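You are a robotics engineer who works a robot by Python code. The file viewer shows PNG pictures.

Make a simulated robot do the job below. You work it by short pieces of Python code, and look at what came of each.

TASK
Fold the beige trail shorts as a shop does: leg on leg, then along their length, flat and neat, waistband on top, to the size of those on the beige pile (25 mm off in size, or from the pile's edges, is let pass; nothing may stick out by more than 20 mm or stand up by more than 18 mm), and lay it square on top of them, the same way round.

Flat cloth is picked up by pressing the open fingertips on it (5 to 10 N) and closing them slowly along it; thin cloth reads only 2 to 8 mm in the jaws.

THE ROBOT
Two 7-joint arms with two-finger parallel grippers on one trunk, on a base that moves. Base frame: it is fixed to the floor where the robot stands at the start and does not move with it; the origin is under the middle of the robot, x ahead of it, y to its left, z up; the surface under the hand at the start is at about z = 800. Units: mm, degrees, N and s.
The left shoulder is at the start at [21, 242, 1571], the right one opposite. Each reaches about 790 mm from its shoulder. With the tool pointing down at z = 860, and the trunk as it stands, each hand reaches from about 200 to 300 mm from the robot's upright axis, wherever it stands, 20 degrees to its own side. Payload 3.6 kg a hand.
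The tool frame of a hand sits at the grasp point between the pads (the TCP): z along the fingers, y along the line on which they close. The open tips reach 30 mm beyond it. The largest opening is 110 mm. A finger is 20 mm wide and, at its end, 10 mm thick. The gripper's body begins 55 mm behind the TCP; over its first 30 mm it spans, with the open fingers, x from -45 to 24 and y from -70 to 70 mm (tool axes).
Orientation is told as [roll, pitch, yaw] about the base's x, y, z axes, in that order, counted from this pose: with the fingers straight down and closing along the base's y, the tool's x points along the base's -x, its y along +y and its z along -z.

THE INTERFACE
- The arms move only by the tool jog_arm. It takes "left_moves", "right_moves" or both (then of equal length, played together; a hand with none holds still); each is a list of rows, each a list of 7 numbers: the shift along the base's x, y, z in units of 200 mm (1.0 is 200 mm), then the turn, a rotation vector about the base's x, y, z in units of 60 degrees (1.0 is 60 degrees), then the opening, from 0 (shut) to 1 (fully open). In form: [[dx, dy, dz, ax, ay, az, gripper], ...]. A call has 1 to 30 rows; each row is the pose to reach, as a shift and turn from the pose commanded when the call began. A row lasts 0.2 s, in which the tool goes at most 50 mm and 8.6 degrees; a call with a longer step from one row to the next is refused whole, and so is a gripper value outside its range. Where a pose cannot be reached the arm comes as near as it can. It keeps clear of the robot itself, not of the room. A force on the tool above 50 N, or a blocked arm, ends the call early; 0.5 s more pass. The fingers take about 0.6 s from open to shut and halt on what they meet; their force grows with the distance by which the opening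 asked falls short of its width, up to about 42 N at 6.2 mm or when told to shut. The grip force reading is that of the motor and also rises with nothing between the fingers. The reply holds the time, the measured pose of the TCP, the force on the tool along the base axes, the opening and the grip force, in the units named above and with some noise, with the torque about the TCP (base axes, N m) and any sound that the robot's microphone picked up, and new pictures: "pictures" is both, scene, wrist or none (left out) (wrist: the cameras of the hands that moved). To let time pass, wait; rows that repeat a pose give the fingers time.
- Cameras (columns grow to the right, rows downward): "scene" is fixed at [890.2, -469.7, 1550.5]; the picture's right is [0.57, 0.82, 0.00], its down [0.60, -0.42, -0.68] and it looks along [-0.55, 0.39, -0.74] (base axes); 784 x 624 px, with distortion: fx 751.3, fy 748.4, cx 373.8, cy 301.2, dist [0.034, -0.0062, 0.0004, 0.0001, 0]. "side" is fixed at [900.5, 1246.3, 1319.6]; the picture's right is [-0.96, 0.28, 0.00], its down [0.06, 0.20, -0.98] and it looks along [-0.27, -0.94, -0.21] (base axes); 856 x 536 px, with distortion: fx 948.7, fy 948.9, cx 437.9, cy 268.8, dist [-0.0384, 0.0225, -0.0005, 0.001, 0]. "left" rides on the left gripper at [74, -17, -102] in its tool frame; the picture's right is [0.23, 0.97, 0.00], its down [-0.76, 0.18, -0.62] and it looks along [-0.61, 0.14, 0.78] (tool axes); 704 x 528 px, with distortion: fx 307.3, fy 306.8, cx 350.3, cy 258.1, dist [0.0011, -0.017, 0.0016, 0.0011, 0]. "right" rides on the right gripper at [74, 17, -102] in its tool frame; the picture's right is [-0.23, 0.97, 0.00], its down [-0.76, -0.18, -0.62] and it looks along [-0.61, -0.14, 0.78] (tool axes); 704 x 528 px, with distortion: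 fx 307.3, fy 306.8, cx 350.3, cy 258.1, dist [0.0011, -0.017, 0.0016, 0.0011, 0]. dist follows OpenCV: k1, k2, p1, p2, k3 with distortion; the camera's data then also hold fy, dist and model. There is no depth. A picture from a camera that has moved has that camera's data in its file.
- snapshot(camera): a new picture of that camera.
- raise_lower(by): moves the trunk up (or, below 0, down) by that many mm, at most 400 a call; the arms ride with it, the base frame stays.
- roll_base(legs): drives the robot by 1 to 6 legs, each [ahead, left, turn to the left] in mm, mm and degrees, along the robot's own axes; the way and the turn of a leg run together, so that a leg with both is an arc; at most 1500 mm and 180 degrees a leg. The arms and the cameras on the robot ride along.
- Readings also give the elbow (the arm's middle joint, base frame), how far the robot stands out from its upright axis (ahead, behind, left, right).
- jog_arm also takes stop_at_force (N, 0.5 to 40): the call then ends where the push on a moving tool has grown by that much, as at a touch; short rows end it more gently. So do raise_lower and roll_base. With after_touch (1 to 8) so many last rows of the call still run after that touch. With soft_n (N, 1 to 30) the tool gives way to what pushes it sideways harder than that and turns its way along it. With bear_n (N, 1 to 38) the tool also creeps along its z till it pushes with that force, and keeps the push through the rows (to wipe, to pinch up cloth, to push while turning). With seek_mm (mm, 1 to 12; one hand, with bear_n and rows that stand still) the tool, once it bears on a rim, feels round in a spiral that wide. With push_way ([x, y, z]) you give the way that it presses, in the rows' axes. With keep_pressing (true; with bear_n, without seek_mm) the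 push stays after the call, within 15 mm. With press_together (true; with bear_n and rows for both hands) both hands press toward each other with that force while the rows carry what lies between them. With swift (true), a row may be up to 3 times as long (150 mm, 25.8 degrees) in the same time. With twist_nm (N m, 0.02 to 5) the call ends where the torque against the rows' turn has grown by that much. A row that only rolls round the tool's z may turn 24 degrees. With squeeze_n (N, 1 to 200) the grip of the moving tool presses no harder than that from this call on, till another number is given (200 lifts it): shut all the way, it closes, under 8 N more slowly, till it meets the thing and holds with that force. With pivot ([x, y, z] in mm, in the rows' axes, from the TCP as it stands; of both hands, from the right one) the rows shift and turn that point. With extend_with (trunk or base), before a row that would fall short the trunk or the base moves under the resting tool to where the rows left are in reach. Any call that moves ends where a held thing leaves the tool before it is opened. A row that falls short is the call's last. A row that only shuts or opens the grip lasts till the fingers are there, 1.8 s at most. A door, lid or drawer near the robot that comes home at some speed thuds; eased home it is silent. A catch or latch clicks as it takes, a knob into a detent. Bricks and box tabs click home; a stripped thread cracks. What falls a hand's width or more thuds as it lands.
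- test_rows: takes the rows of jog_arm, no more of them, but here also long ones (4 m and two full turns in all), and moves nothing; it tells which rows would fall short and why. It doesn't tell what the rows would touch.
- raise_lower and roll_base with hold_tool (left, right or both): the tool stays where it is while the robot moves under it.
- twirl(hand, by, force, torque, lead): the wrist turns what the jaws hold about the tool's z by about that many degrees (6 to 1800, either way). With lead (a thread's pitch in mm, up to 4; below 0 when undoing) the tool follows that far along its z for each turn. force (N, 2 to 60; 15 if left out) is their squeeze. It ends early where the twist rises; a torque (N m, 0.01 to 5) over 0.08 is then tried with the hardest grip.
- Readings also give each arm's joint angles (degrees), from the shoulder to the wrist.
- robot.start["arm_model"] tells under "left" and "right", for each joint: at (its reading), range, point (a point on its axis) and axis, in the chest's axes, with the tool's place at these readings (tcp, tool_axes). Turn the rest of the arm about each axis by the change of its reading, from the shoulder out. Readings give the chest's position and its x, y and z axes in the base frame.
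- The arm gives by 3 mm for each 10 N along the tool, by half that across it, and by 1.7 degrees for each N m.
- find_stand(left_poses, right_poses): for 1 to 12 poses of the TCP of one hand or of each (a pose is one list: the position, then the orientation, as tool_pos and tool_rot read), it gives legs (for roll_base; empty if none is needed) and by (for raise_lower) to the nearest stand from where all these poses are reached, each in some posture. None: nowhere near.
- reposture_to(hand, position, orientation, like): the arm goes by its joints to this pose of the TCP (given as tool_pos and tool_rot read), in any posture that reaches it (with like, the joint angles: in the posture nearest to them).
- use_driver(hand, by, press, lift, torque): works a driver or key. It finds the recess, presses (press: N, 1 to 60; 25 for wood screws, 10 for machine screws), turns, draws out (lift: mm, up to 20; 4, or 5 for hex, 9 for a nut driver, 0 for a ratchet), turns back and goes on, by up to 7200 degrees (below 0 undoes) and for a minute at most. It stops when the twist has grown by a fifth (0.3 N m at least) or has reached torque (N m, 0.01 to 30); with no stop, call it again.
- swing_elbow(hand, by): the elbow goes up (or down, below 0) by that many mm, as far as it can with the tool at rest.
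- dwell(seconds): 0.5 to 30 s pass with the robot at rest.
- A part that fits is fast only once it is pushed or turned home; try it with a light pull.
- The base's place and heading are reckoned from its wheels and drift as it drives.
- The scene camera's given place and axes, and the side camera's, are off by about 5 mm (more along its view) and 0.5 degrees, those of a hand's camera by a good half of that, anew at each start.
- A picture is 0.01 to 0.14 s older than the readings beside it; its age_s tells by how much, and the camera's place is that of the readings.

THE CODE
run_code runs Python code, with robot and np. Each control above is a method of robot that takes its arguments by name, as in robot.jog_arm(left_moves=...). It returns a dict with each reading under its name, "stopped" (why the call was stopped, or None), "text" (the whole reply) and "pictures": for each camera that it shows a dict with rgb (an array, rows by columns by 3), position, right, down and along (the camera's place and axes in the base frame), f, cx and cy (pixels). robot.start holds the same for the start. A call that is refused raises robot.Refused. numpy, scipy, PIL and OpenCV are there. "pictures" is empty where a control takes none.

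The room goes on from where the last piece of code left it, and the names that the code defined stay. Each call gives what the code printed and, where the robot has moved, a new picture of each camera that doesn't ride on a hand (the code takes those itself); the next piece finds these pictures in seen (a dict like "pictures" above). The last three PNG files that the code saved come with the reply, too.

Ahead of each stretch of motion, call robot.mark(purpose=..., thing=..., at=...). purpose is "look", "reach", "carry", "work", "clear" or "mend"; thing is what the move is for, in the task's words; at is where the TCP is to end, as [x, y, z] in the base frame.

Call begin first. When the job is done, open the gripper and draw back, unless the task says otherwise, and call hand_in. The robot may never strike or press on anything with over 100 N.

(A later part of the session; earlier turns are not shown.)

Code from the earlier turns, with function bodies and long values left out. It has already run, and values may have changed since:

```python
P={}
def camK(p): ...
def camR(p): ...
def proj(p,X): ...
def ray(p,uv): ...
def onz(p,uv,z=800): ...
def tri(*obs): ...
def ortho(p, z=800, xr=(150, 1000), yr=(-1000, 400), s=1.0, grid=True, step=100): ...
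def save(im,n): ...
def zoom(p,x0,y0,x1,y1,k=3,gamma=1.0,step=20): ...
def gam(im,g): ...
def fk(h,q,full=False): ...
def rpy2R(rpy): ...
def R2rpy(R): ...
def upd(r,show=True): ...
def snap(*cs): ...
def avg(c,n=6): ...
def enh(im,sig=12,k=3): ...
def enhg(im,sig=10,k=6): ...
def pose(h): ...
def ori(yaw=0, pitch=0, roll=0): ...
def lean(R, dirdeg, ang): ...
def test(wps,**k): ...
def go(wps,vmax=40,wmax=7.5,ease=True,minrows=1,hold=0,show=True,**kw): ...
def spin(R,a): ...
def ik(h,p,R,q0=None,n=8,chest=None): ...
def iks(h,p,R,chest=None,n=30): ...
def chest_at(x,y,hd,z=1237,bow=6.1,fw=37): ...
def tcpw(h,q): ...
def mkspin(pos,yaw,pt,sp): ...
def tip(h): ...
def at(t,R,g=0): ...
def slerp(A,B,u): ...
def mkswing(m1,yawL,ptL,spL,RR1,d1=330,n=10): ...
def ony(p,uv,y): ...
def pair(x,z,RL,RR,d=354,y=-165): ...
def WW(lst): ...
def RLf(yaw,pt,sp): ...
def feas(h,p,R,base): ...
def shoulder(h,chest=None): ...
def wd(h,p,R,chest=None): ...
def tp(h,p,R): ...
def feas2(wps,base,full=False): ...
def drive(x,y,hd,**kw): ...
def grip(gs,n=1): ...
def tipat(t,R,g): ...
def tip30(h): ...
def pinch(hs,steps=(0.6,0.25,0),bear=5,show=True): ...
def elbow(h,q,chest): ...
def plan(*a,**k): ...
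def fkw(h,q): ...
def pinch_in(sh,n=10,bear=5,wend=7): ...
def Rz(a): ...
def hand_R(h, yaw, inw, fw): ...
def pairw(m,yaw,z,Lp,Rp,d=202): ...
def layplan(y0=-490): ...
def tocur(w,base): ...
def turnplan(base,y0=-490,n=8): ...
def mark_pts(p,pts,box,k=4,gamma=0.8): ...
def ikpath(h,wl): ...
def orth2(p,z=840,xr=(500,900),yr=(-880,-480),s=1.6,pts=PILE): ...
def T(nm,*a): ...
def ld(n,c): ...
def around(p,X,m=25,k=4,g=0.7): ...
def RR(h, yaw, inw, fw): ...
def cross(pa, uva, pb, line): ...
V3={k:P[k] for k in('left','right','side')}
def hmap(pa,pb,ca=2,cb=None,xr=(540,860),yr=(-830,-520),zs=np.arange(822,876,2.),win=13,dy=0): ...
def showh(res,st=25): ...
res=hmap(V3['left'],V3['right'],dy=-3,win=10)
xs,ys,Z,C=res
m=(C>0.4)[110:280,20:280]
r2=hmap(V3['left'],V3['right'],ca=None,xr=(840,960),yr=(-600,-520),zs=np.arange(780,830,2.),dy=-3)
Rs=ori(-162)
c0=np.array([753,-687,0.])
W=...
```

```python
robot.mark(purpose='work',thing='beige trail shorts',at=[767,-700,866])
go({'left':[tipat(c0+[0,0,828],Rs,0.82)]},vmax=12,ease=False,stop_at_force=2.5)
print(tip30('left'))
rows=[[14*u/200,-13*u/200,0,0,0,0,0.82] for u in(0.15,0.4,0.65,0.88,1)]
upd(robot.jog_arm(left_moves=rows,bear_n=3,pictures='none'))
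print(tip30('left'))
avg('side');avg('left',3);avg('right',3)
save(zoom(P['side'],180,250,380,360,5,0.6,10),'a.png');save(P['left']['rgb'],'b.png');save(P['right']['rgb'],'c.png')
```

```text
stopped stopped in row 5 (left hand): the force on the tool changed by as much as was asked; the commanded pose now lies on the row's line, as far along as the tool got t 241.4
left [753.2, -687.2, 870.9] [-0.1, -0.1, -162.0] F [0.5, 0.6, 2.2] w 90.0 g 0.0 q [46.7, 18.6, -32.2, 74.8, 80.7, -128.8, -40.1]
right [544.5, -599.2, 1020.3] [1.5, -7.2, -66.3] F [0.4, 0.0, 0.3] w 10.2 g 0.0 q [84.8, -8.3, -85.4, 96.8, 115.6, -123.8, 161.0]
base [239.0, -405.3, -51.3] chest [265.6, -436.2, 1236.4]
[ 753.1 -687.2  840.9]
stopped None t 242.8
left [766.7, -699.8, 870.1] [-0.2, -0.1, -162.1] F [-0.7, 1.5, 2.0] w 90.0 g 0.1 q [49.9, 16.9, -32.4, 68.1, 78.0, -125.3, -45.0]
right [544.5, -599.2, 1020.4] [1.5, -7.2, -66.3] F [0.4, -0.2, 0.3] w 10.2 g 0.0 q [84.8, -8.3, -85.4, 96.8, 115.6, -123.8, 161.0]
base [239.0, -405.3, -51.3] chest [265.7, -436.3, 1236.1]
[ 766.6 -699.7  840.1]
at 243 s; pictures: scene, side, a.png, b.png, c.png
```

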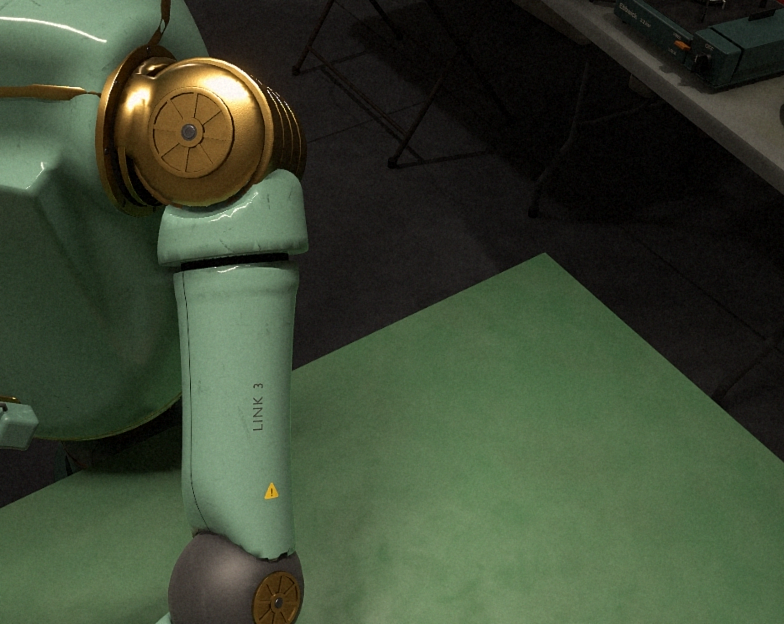

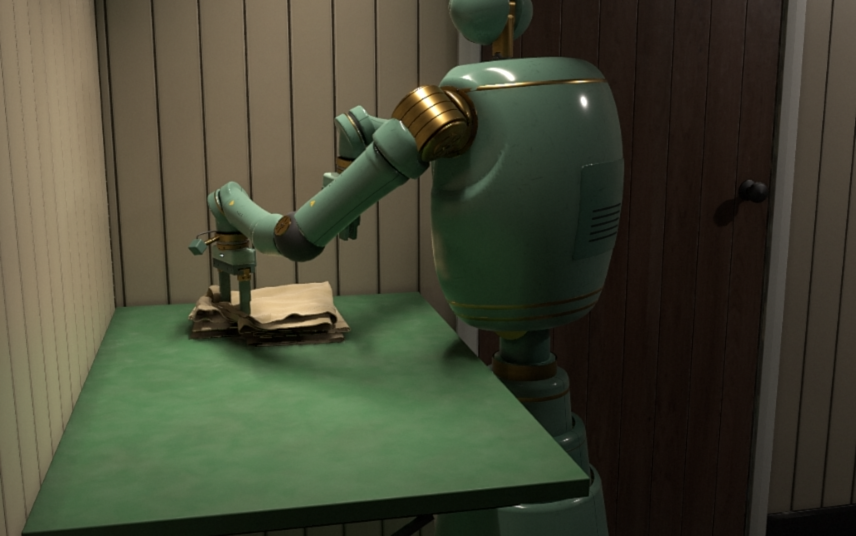

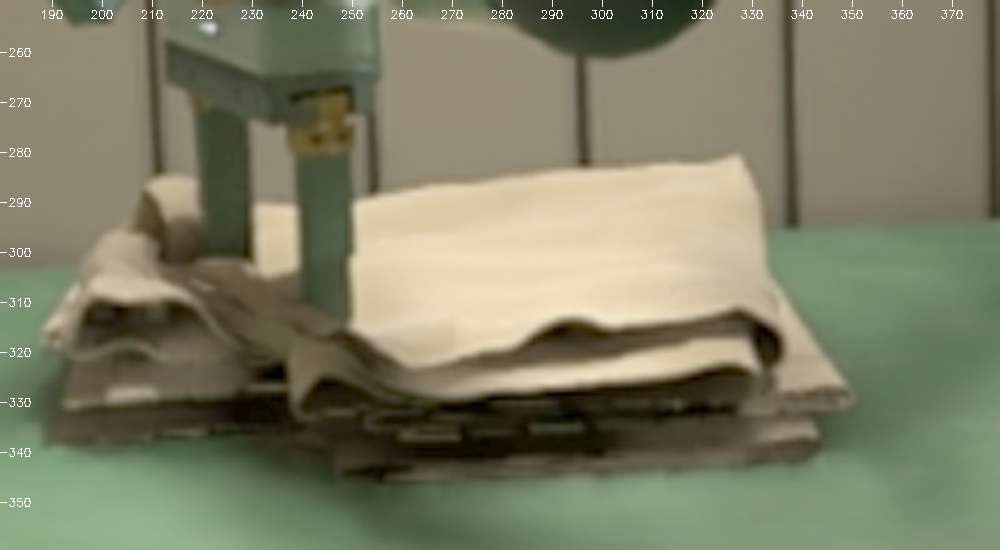

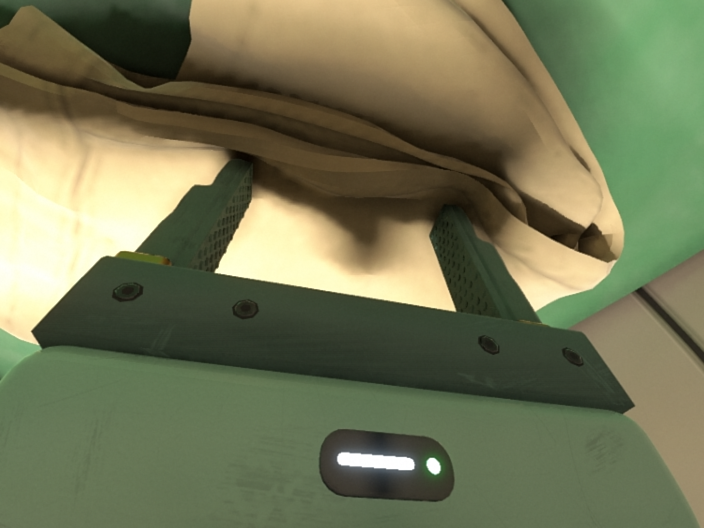

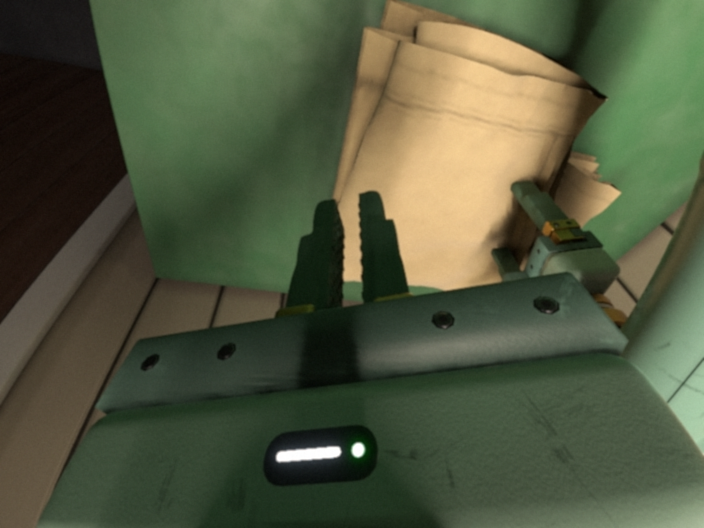

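```python
robot.mark(purpose='clear',thing='beige trail shorts',at=[767,-690,950])
go({'left':[tipat((767,-700,870),Rs,0.82),tipat((767,-690,920),Rs,0.82)]},vmax=20)
avg('side');avg('left',4);avg('right',4)
V5={k:P[k] for k in('left','right','side')}
save(np.vstack([zoom(V3['side'],180,270,360,355,6,0.6,10),zoom(P['side'],180,270,360,355,6,0.6,10)]),'a.png')
save(np.hstack([P['left']['rgb'][:330],P['right']['rgb'][:330]]),'b.png')
save(np.hstack([orth2(P['left'],850),orth2(P['right'],845)]),'c.png')
```

```text
stopped None t 244.5
left [767.5, -689.8, 949.4] [0.1, 0.2, -162.0] F [0.5, 0.4, 0.2] w 90.0 g 0.0 q [54.3, 21.5, -33.0, 79.0, 98.5, -144.9, -25.9]
right [544.8, -599.4, 1020.2] [1.4, -7.2, -66.3] F [0.3, -0.2, 0.4] w 10.2 g 0.1 q [84.8, -8.3, -85.4, 96.8, 115.6, -123.8, 161.0]
base [239.0, -405.3, -51.3] chest [266.1, -436.5, 1236.0]
at 244 s; pictures: scene, side, a.png, b.png, c.png
```

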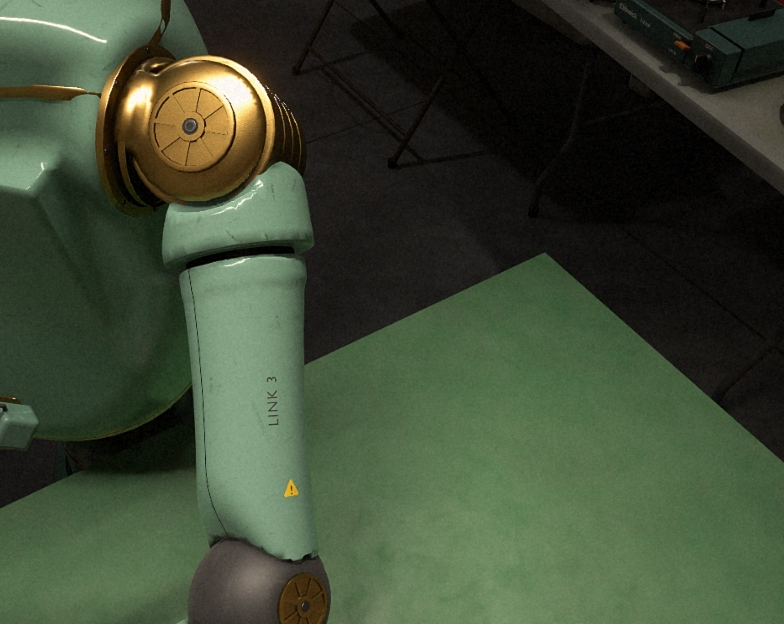

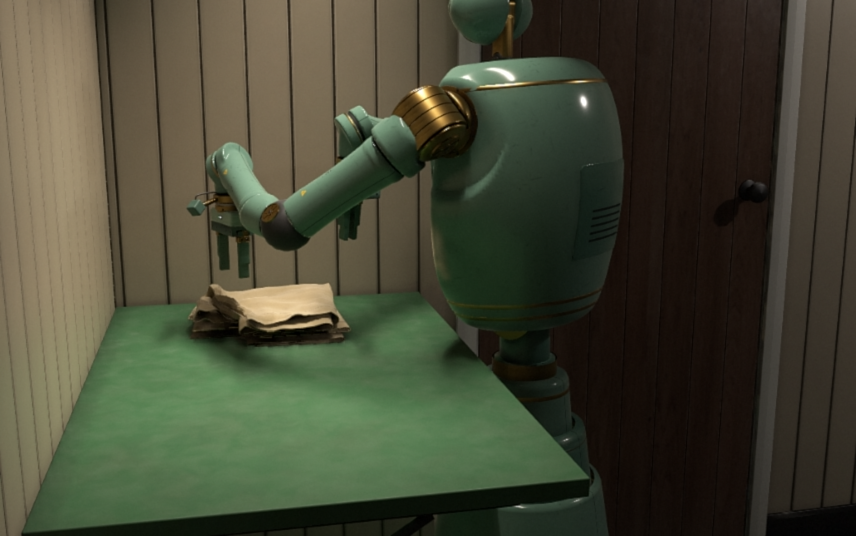

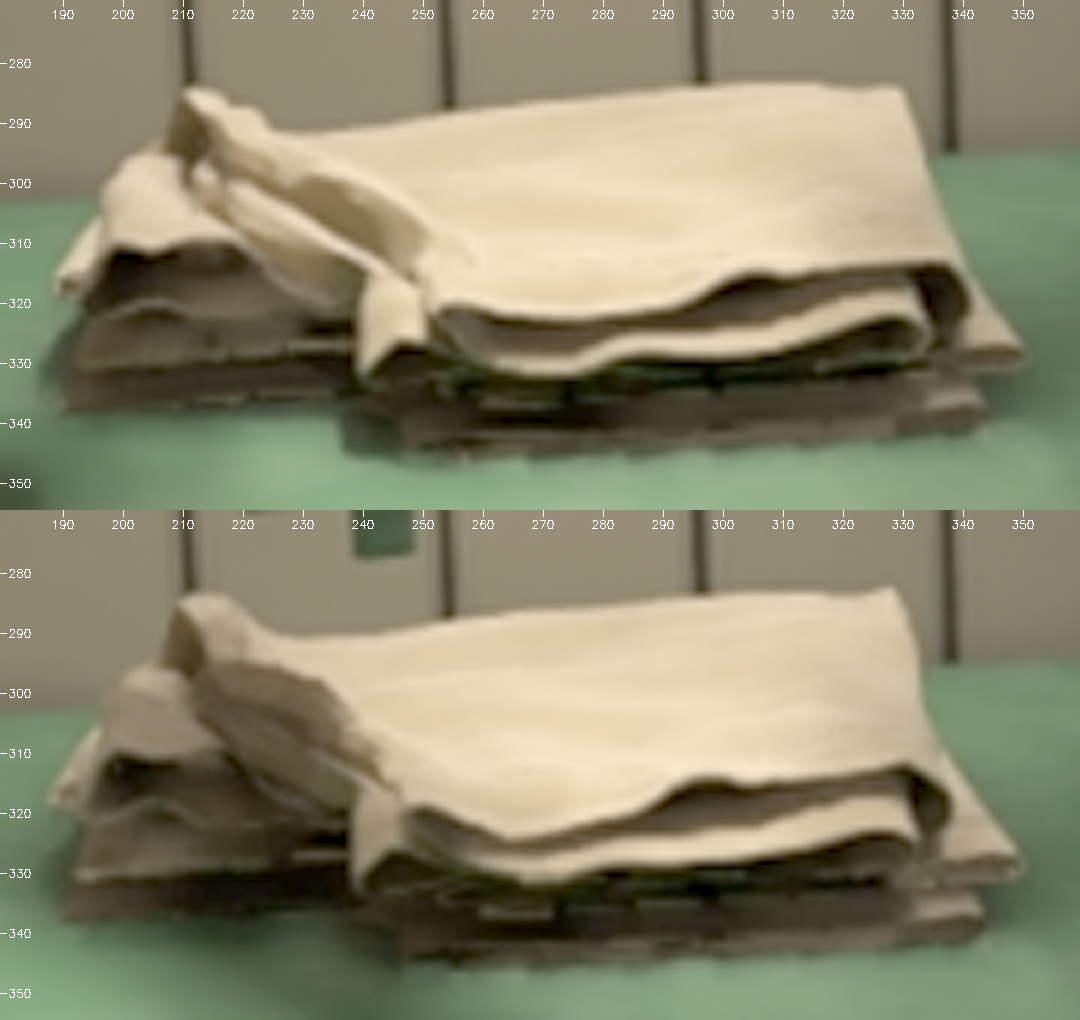

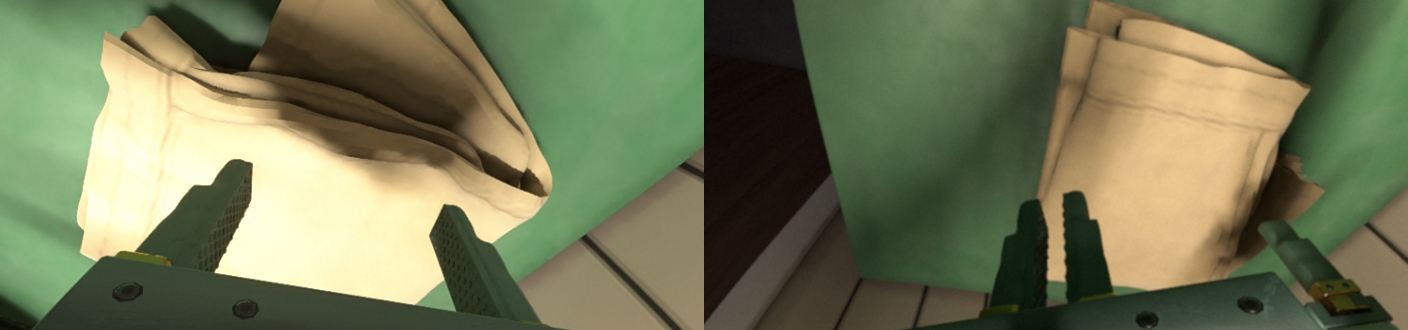

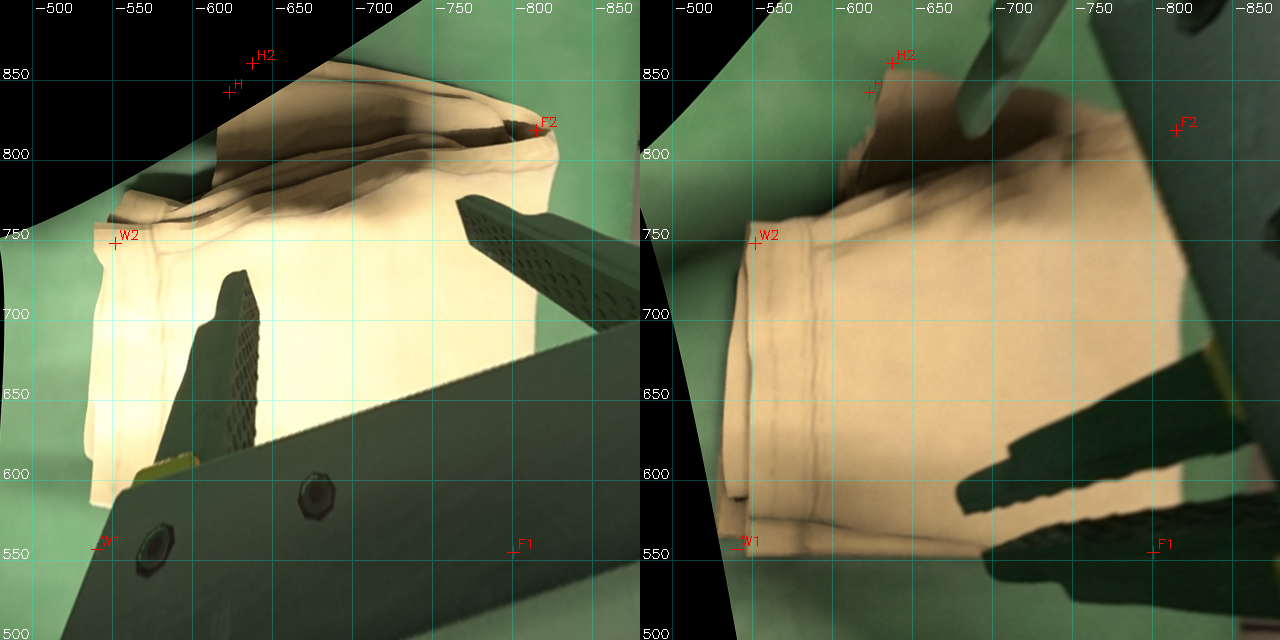

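```python
l,r,s=V5['left'],V5['right'],V5['side']
save(zoom(l,80,0,570,250,3,1.2,20),'a.png')
save(zoom(r,440,40,640,290,4,0.8,20),'b.png')
save(zoom(s,180,272,270,342,13,0.6,10),'c.png')
```

```text
at 244 s; pictures: a.png, b.png, c.png
```

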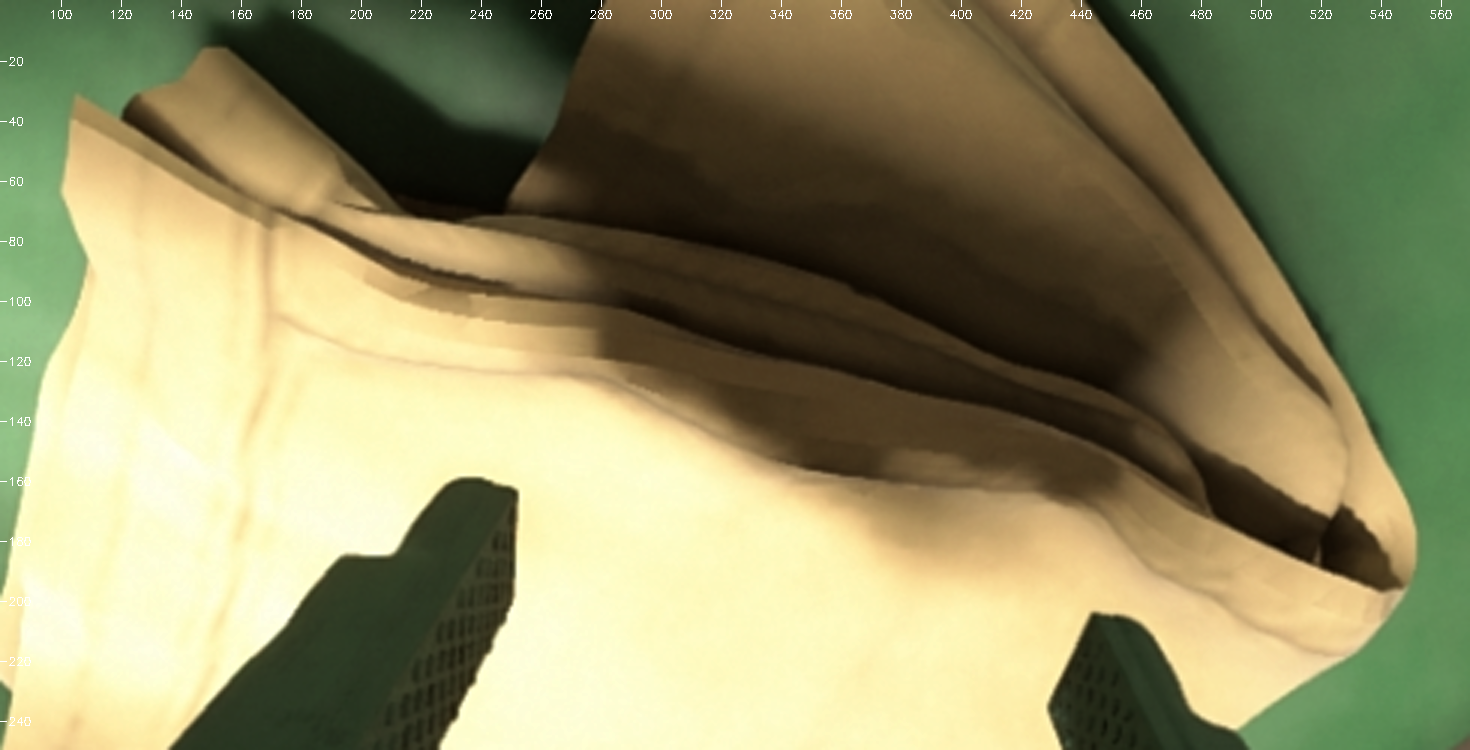

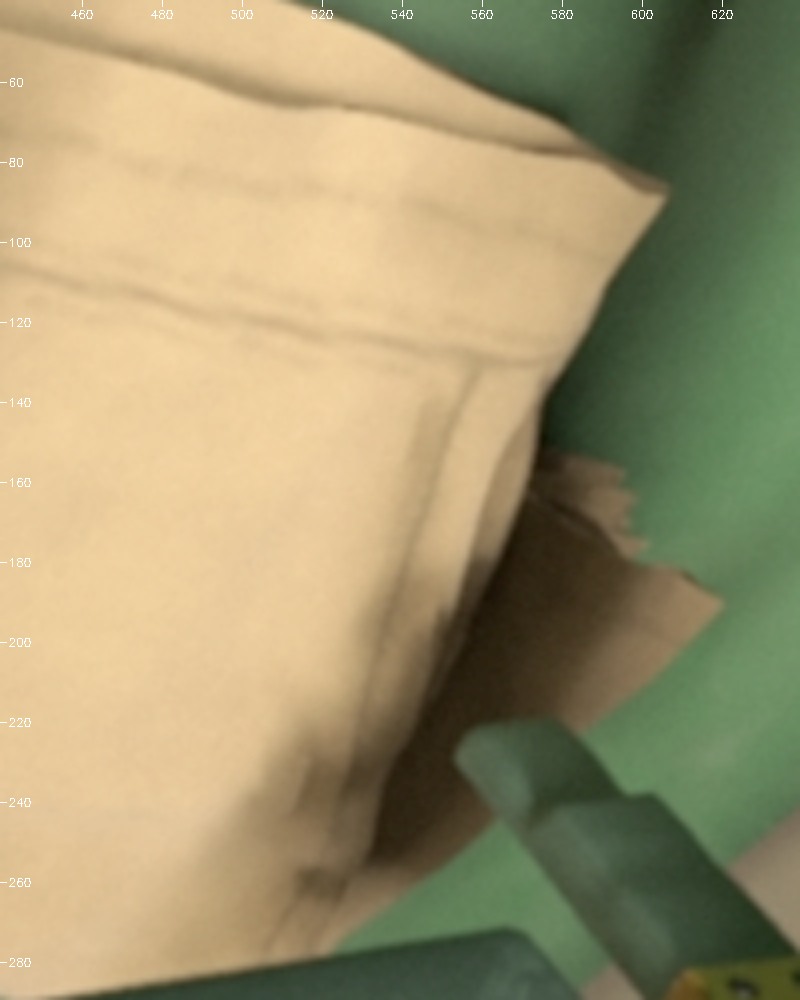

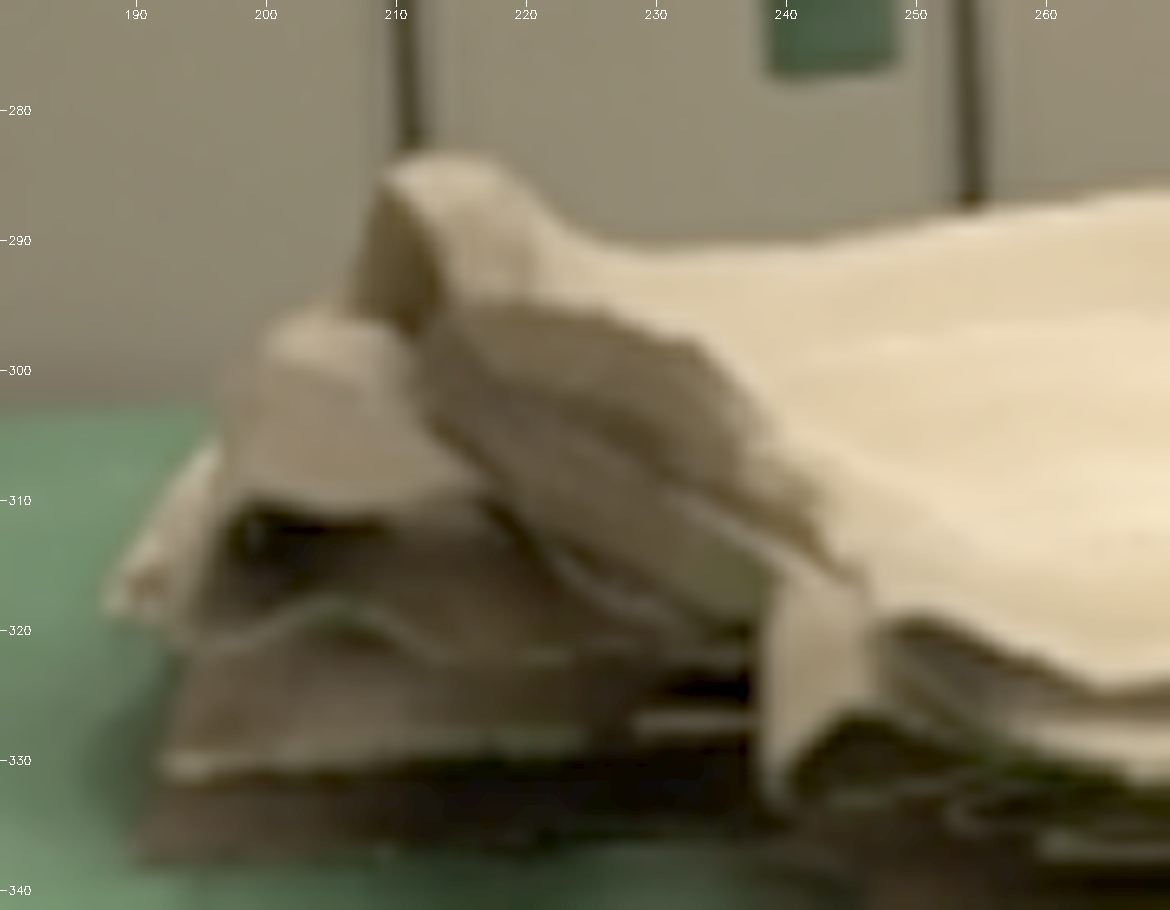

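```python
seamR=[(558,131),(550,150),(543,178),(534,205),(528,230),(524,245),(516,262),(506,279)]
for uv in [(171,105),(200,117),(240,123),(280,126),(310,141),(345,155),(390,162),(430,165),(460,189),(490,203)]: print('seam',uv,cross(l,uv,r,seamR))
T('seam0',(l,(171,105)),(r,(558,131)));T('C',(l,(104,35)),(r,(607,88)))
sideL=np.array([(241,309),(237,302),(232,298),(225,295.5),(217,295)])+[3,-1]
for uv in [(280,126),(310,141),(345,155),(390,162),(430,165)]: print('crest by side',uv,cross(l,uv,s,sideL))
T('corner',(l,(535,208)),(s,(217,282.5)))
T('low corner',(l,(150,15)),(s,(242,332)))
```

```text
seam (171, 105) (np.float64(12.1), array([ 742., -579.,  851.]))
seam (200, 117) (np.float64(0.1), array([ 743., -595.,  848.]))
seam (240, 123) (np.float64(0.0), array([ 751., -617.,  847.]))
seam (280, 126) (np.float64(0.1), array([ 762., -640.,  845.]))
seam (310, 141) (np.float64(0.0), array([ 765., -660.,  850.]))
seam (345, 155) (np.float64(0.0), array([ 771., -683.,  856.]))
seam (390, 162) (np.float64(0.0), array([ 782., -710.,  857.]))
seam (430, 165) (np.float64(0.1), array([ 793., -736.,  852.]))
seam (460, 189) (np.float64(0.2), array([ 792., -761.,  860.]))
seam (490, 203) (np.float64(8.3), array([ 795., -785.,  862.]))
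seam0 (array([ 740.2, -583.2,  851.6]), [array([6.2, 6.1]), array([ 4.8, -3.6])])
C (array([ 758.5, -543.6,  851.9]), [array([7.4, 6.8]), array([ 5.7, -3.4])])
crest by side (280, 126) (np.float64(0.0), array([ 766., -640.,  858.]))
crest by side (310, 141) (np.float64(0.0), array([ 767., -660.,  858.]))
crest by side (345, 155) (np.float64(0.0), array([ 771., -683.,  856.]))
crest by side (390, 162) (np.float64(0.1), array([ 782., -710.,  858.]))
crest by side (430, 165) (np.float64(0.0), array([ 793., -734.,  855.]))
corner (array([ 805.9, -813.3,  863.5]), [array([-3.5,  3.5]), array([-1.4,  0.2])])
low corner (array([ 773.3, -546.6,  822.4]), [array([-0.1,  0.4]), array([-0.1,  0. ])])
at 244 s; pictures: none, as the robot has not moved
```

```python
l,r,s=V5['left'],V5['right'],V5['side']
save(zoom(r,340,0,500,110,7,0.9,10),'a.png')
for nm,uv,z in [('B',(415,21),833),('B2',(445,19),830),('A',(393,33),845),('A2',(430,42),846),('A3',(460,50),846),('W1',(362,26),819),('E',(387,0),809)]: print(nm,onz(r,uv,z).round(1))
Rp=ori(-86)
W={'right':[tipat((585,-545,905),RR('right',-76,2,2),0.3),tipat((600,-535,862),Rp,0.36),tipat((600,-535,817),Rp,0.36),tipat((614,-534,817),Rp,0),tipat((587,-550,824),Rp,0),tipat((580,-535,870),Rp,0.3)]}
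test(W); ikpath('right',W['right'])
```

```text
B [[ 590.5 -537.4  833. ]]
B2 [[ 613.  -532.2  830. ]]
A [[ 574.2 -546.1  845. ]]
A2 [[ 602.4 -546.2  846. ]]
A3 [[ 626.6 -546.8  846. ]]
W1 [[ 554.2 -549.2  819. ]]
E [[ 570.6 -530.7  809. ]]
9 rows: right hand would fall short: row 5, 6 (row 5: joint 2 at its end (1 is at the shoulder); short by 6.0 mm and 1.0 degrees; another posture of the arm reaches the last pose; with extend_with the robot looks for a place from which the rows are in reach)
right [ 584. -544.  935.] 0.0 [  73.  -20.  -90.   78.  102. -113.  159.] [ 357. -722. 1123.] 504
right [ 600. -535.  892.] 3.0 [  66.  -23.  -90.   67.   95. -109.  159.] [ 355. -695. 1096.] 537
right [ 600. -535.  847.] 6.0 [  60.  -23.  -90.   62.   86. -104.  154.] [ 345. -683. 1072.] 551
right [ 614. -534.  847.] 17.0 [  60.  -23.  -90.   61.   86. -102.  152.] [ 345. -683. 1072.] 564
right [ 587. -550.  854.] 0.0 [  61.  -20.  -90.   66.   89. -106.  156.] [ 339. -699. 1072.] 535
right [ 580. -535.  900.] 0.0 [  66.  -20.  -90.   74.   97. -113.  165.] [ 348. -710. 1092.] 515
at 244 s; pictures: scene, side, a.png
```

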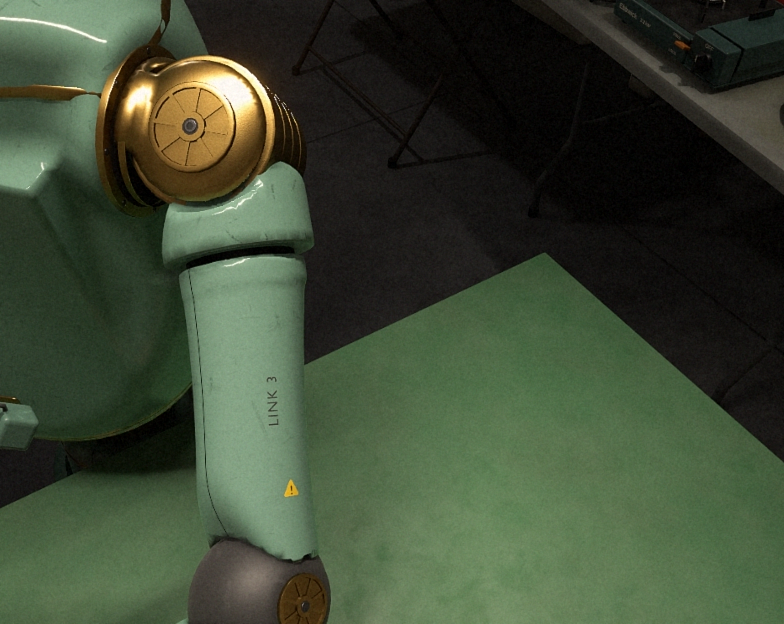

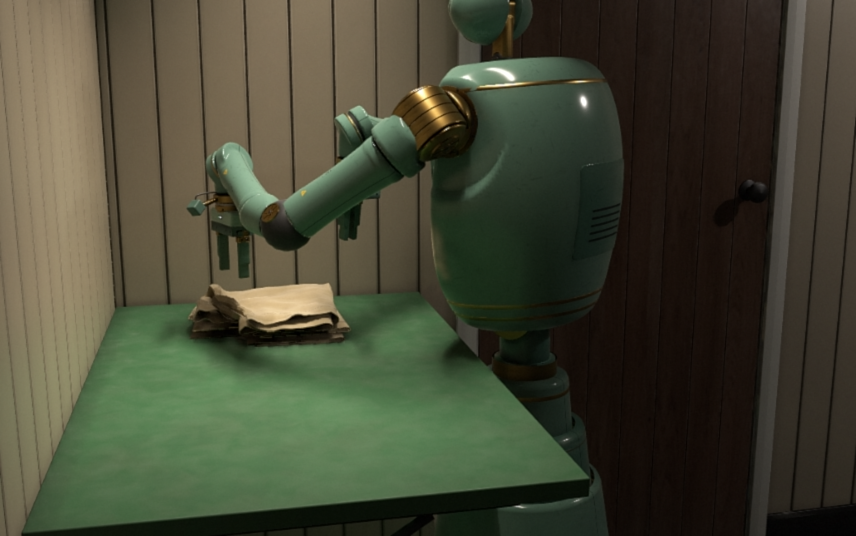

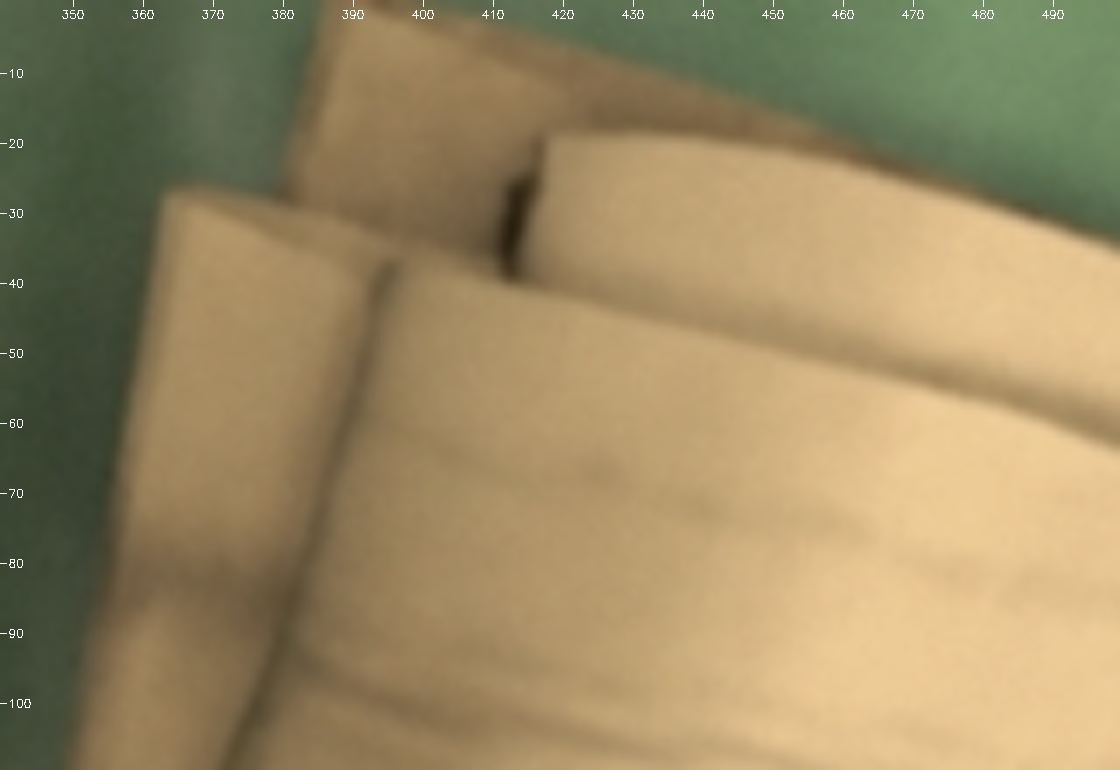

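```python
Rp=RR('right',-85,8,0)
W={'right':[tipat((585,-548,905),RR('right',-75,6,2),0.3),tipat((600,-535,864),Rp,0.36),tipat((600,-535,817),Rp,0.36),tipat((615,-534,817),Rp,0),tipat((587,-552,824),Rp,0),tipat((582,-537,870),RR('right',-80,7,0),0.3)]}
t=test(W)['text']; ikpath('right',W['right'])
if 'every row' in t:
    robot.mark(purpose='reach',thing='beige trail shorts',at=W['right'][2][0].tolist())
    go({'right':W['right'][:2]},vmax=30)
    avg('side');avg('right',4); r=P['right']
    save(zoom(r,200,60,560,320,3,0.8,20),'a.png'); save(zoom(P['side'],250,270,380,360,7,0.6,10),'b.png')
```

```text
9 rows: every row is in reach
right [ 582. -547.  935.] 0.0 [  72.  -17.  -90.   83.   97. -111.  159.] [ 348. -734. 1116.] 489
right [ 596. -535.  894.] 0.0 [  67.  -19.  -92.   76.   87. -103.  162.] [ 346. -716. 1095.] 508
right [ 596. -535.  847.] 0.0 [ 62. -19. -95.  70.  81. -96. 156.] [ 337. -705. 1072.] 524
right [ 611. -534.  847.] 0.0 [ 62. -22. -94.  65.  81. -94. 153.] [ 345. -691. 1077.] 538
right [ 583. -552.  854.] 0.0 [ 63. -15. -95.  77.  82. -97. 158.] [ 328. -725. 1072.] 507
right [ 578. -537.  900.] 0.0 [  69.  -16.  -93.   82.   91. -104.  160.] [ 341. -733. 1100.] 492
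stopped None t 246.2
left [767.5, -689.8, 949.2] [0.1, 0.2, -162.0] F [0.6, 0.4, 0.2] w 90.0 g 0.1 q [54.3, 21.5, -32.9, 78.8, 98.3, -144.8, -26.1]
right [595.7, -534.5, 893.6] [7.8, -0.9, -85.2] F [0.0, -0.2, 0.8] w 40.2 g 0.1 q [64.7, -18.8, -90.4, 76.2, 86.2, -104.9, 161.5]
base [239.0, -405.3, -51.3] chest [266.0, -436.3, 1236.5]
at 246 s; pictures: scene, side, a.png, b.png
```

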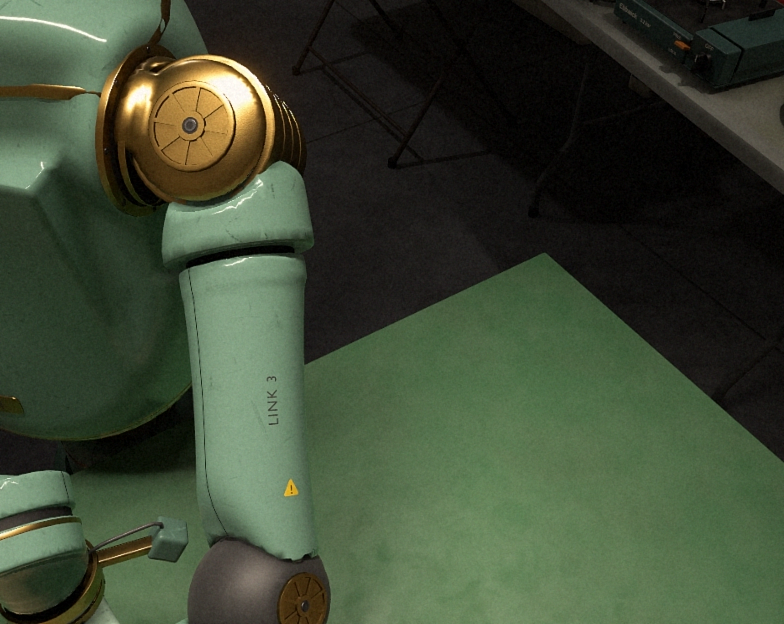

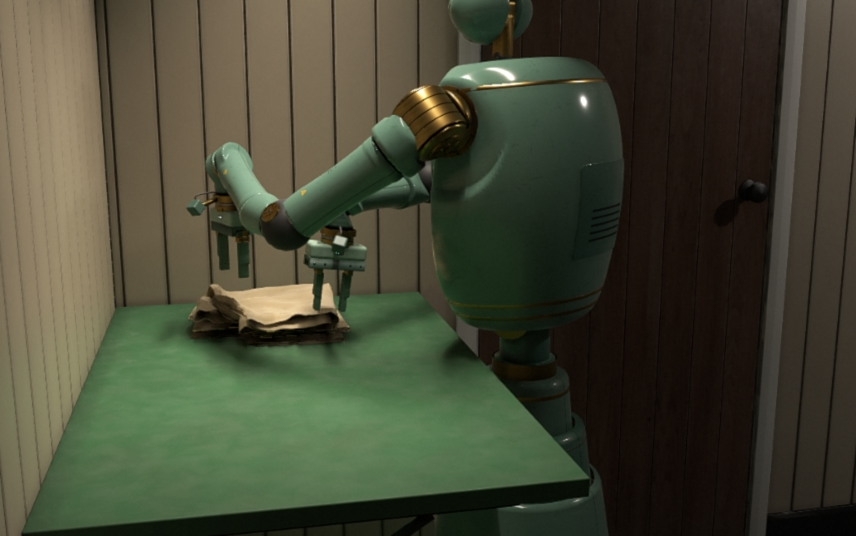

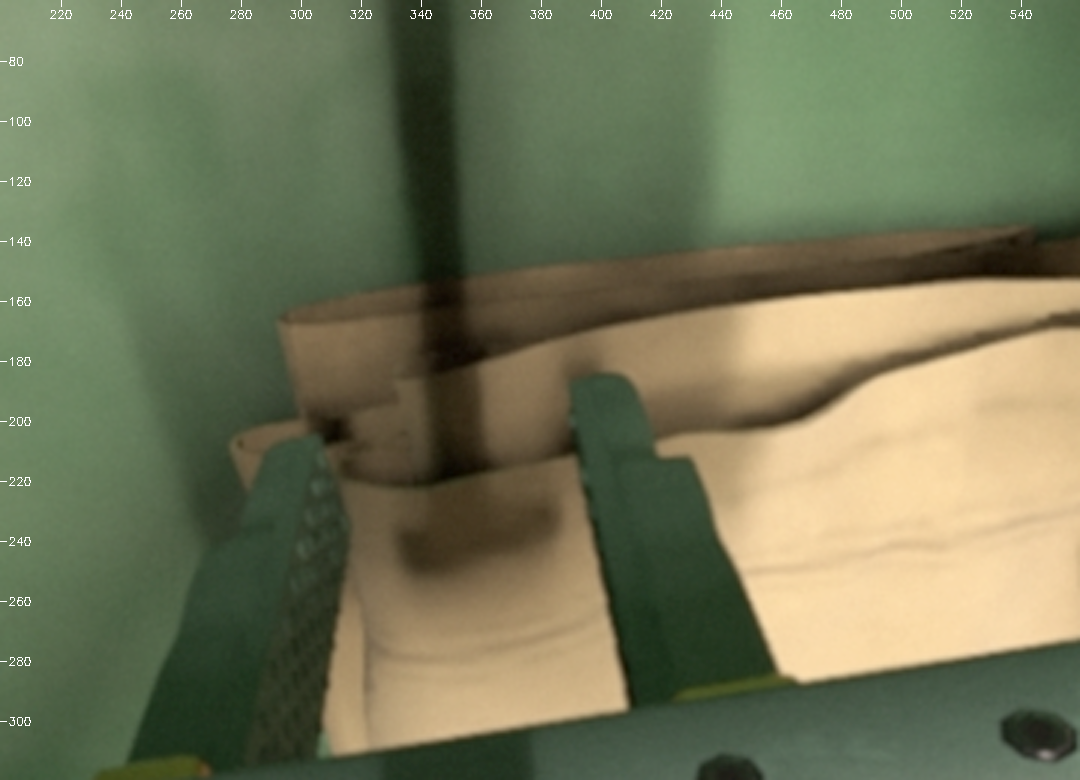

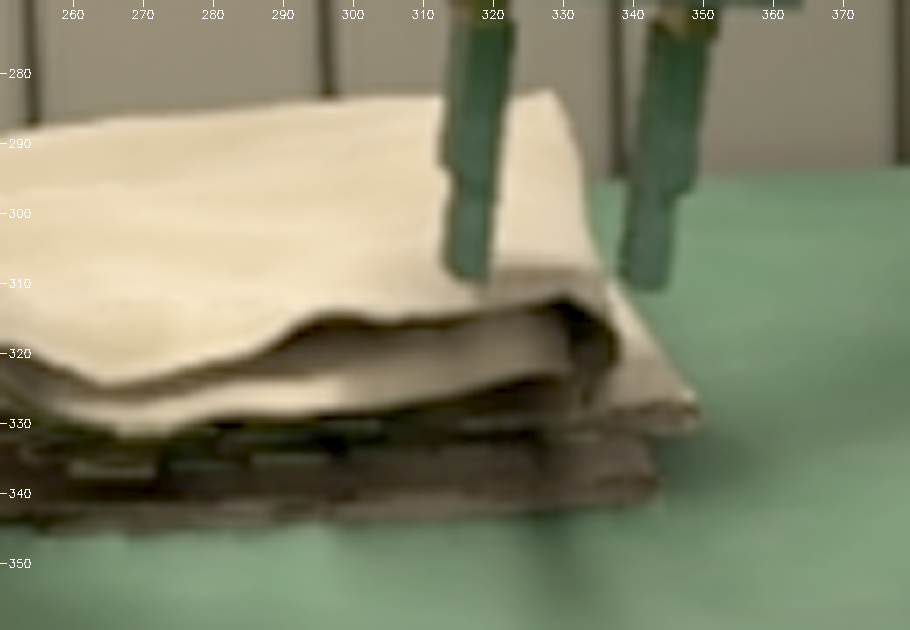

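```python
r0=V5['right']; r=P['right']; V6={'right':r,'side':P['side']}
T('B',(r0,(418,19)),(r,(332,185)));T('W1',(r0,(363,27)),(r,(276,206)));T('E',(r0,(387,-1)),(r,(293,166)))
e2=[(418,19),(440,19),(460,22),(480,28),(500,36)]; e1=[(397,37),(413,40),(440,46),(470,54),(500,64)]
for uv in [(345,183),(370,177),(400,169),(440,162)]: print('ply2',cross(r,uv,r0,e2))
for uv in [(320,221),(345,221),(385,213),(430,205),(465,200)]: print('ply1',cross(r,uv,r0,e1))
# where the camera sees its own fingertip
p,Rr_=pose('right')
for sgn in(1,-1):
    print([proj(r,p+Rr_@[dx,sgn*20.1,30]).round() for dx in(10,-10)],[ (p+Rr_@[dx,sgn*20.1,30]).round() for dx in(10,-10)])
```

```text
B (array([ 593.4, -536. ,  825.9]), [array([-0.6, -0.8]), array([1.1, 0.5])])
W1 (array([ 555.2, -550. ,  810.9]), [array([-0.8, -1.3]), array([1.5, 0.8])])
E (array([ 571.3, -530.1,  799.4]), [array([-0.6, -1. ]), array([1.1, 0.7])])
ply2 (np.float64(0.1), array([ 601., -535.,  828.]))
ply2 (np.float64(0.1), array([ 615., -532.,  832.]))
ply2 (np.float64(0.1), array([ 633., -532.,  830.]))
ply2 (np.float64(0.1), array([ 658., -534.,  827.]))
ply1 (np.float64(0.1), array([ 582., -548.,  843.]))
ply1 (np.float64(0.1), array([ 596., -547.,  850.]))
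ply1 (np.float64(0.2), array([ 618., -547.,  850.]))
ply1 (np.float64(0.2), array([ 644., -548.,  849.]))
ply1 (np.float64(5.1), array([ 665., -550.,  847.]))
[array([390., 186.]), array([396., 222.])] [array([ 619., -523.,  866.]), array([ 620., -543.,  867.])]
[array([307., 203.]), array([319., 237.])] [array([ 579., -526.,  861.]), array([ 581., -546.,  861.])]
at 246 s; pictures: none, as the robot has not moved
```

```python
Rp=RR('right',-90,8,0)
W={'right':[tipat((600,-535,850),Rp,0.36),tipat((600,-535.5,816),Rp,0.36)]}
assert 'every row' in test(W,vmax=12)['text']
robot.mark(purpose='reach',thing='beige trail shorts',at=W['right'][-1][0].tolist())
go(W,vmax=12,stop_at_force=2.5)
print(tip30('right'))
avg('side',4);avg('right',3); r=P['right']
save(zoom(r,200,60,560,320,3,0.8,20),'a.png'); save(zoom(P['side'],250,270,380,360,7,0.6,10),'b.png')
```

```text
5 rows: every row is in reach
stopped None t 248.9
left [767.3, -689.8, 949.1] [0.1, 0.2, -162.0] F [0.9, 0.5, 0.2] w 90.0 g 0.1 q [54.3, 21.5, -32.9, 78.8, 98.3, -144.7, -26.1]
right [595.7, -535.4, 846.8] [8.4, -0.3, -89.8] F [-0.3, 0.4, 2.4] w 40.2 g 0.0 q [59.8, -18.8, -93.0, 70.9, 78.6, -97.6, 160.2]
base [239.0, -405.3, -51.3] chest [265.9, -436.3, 1236.5]
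[ 600.1 -535.5  817.1]
at 249 s; pictures: scene, side, a.png, b.png
```

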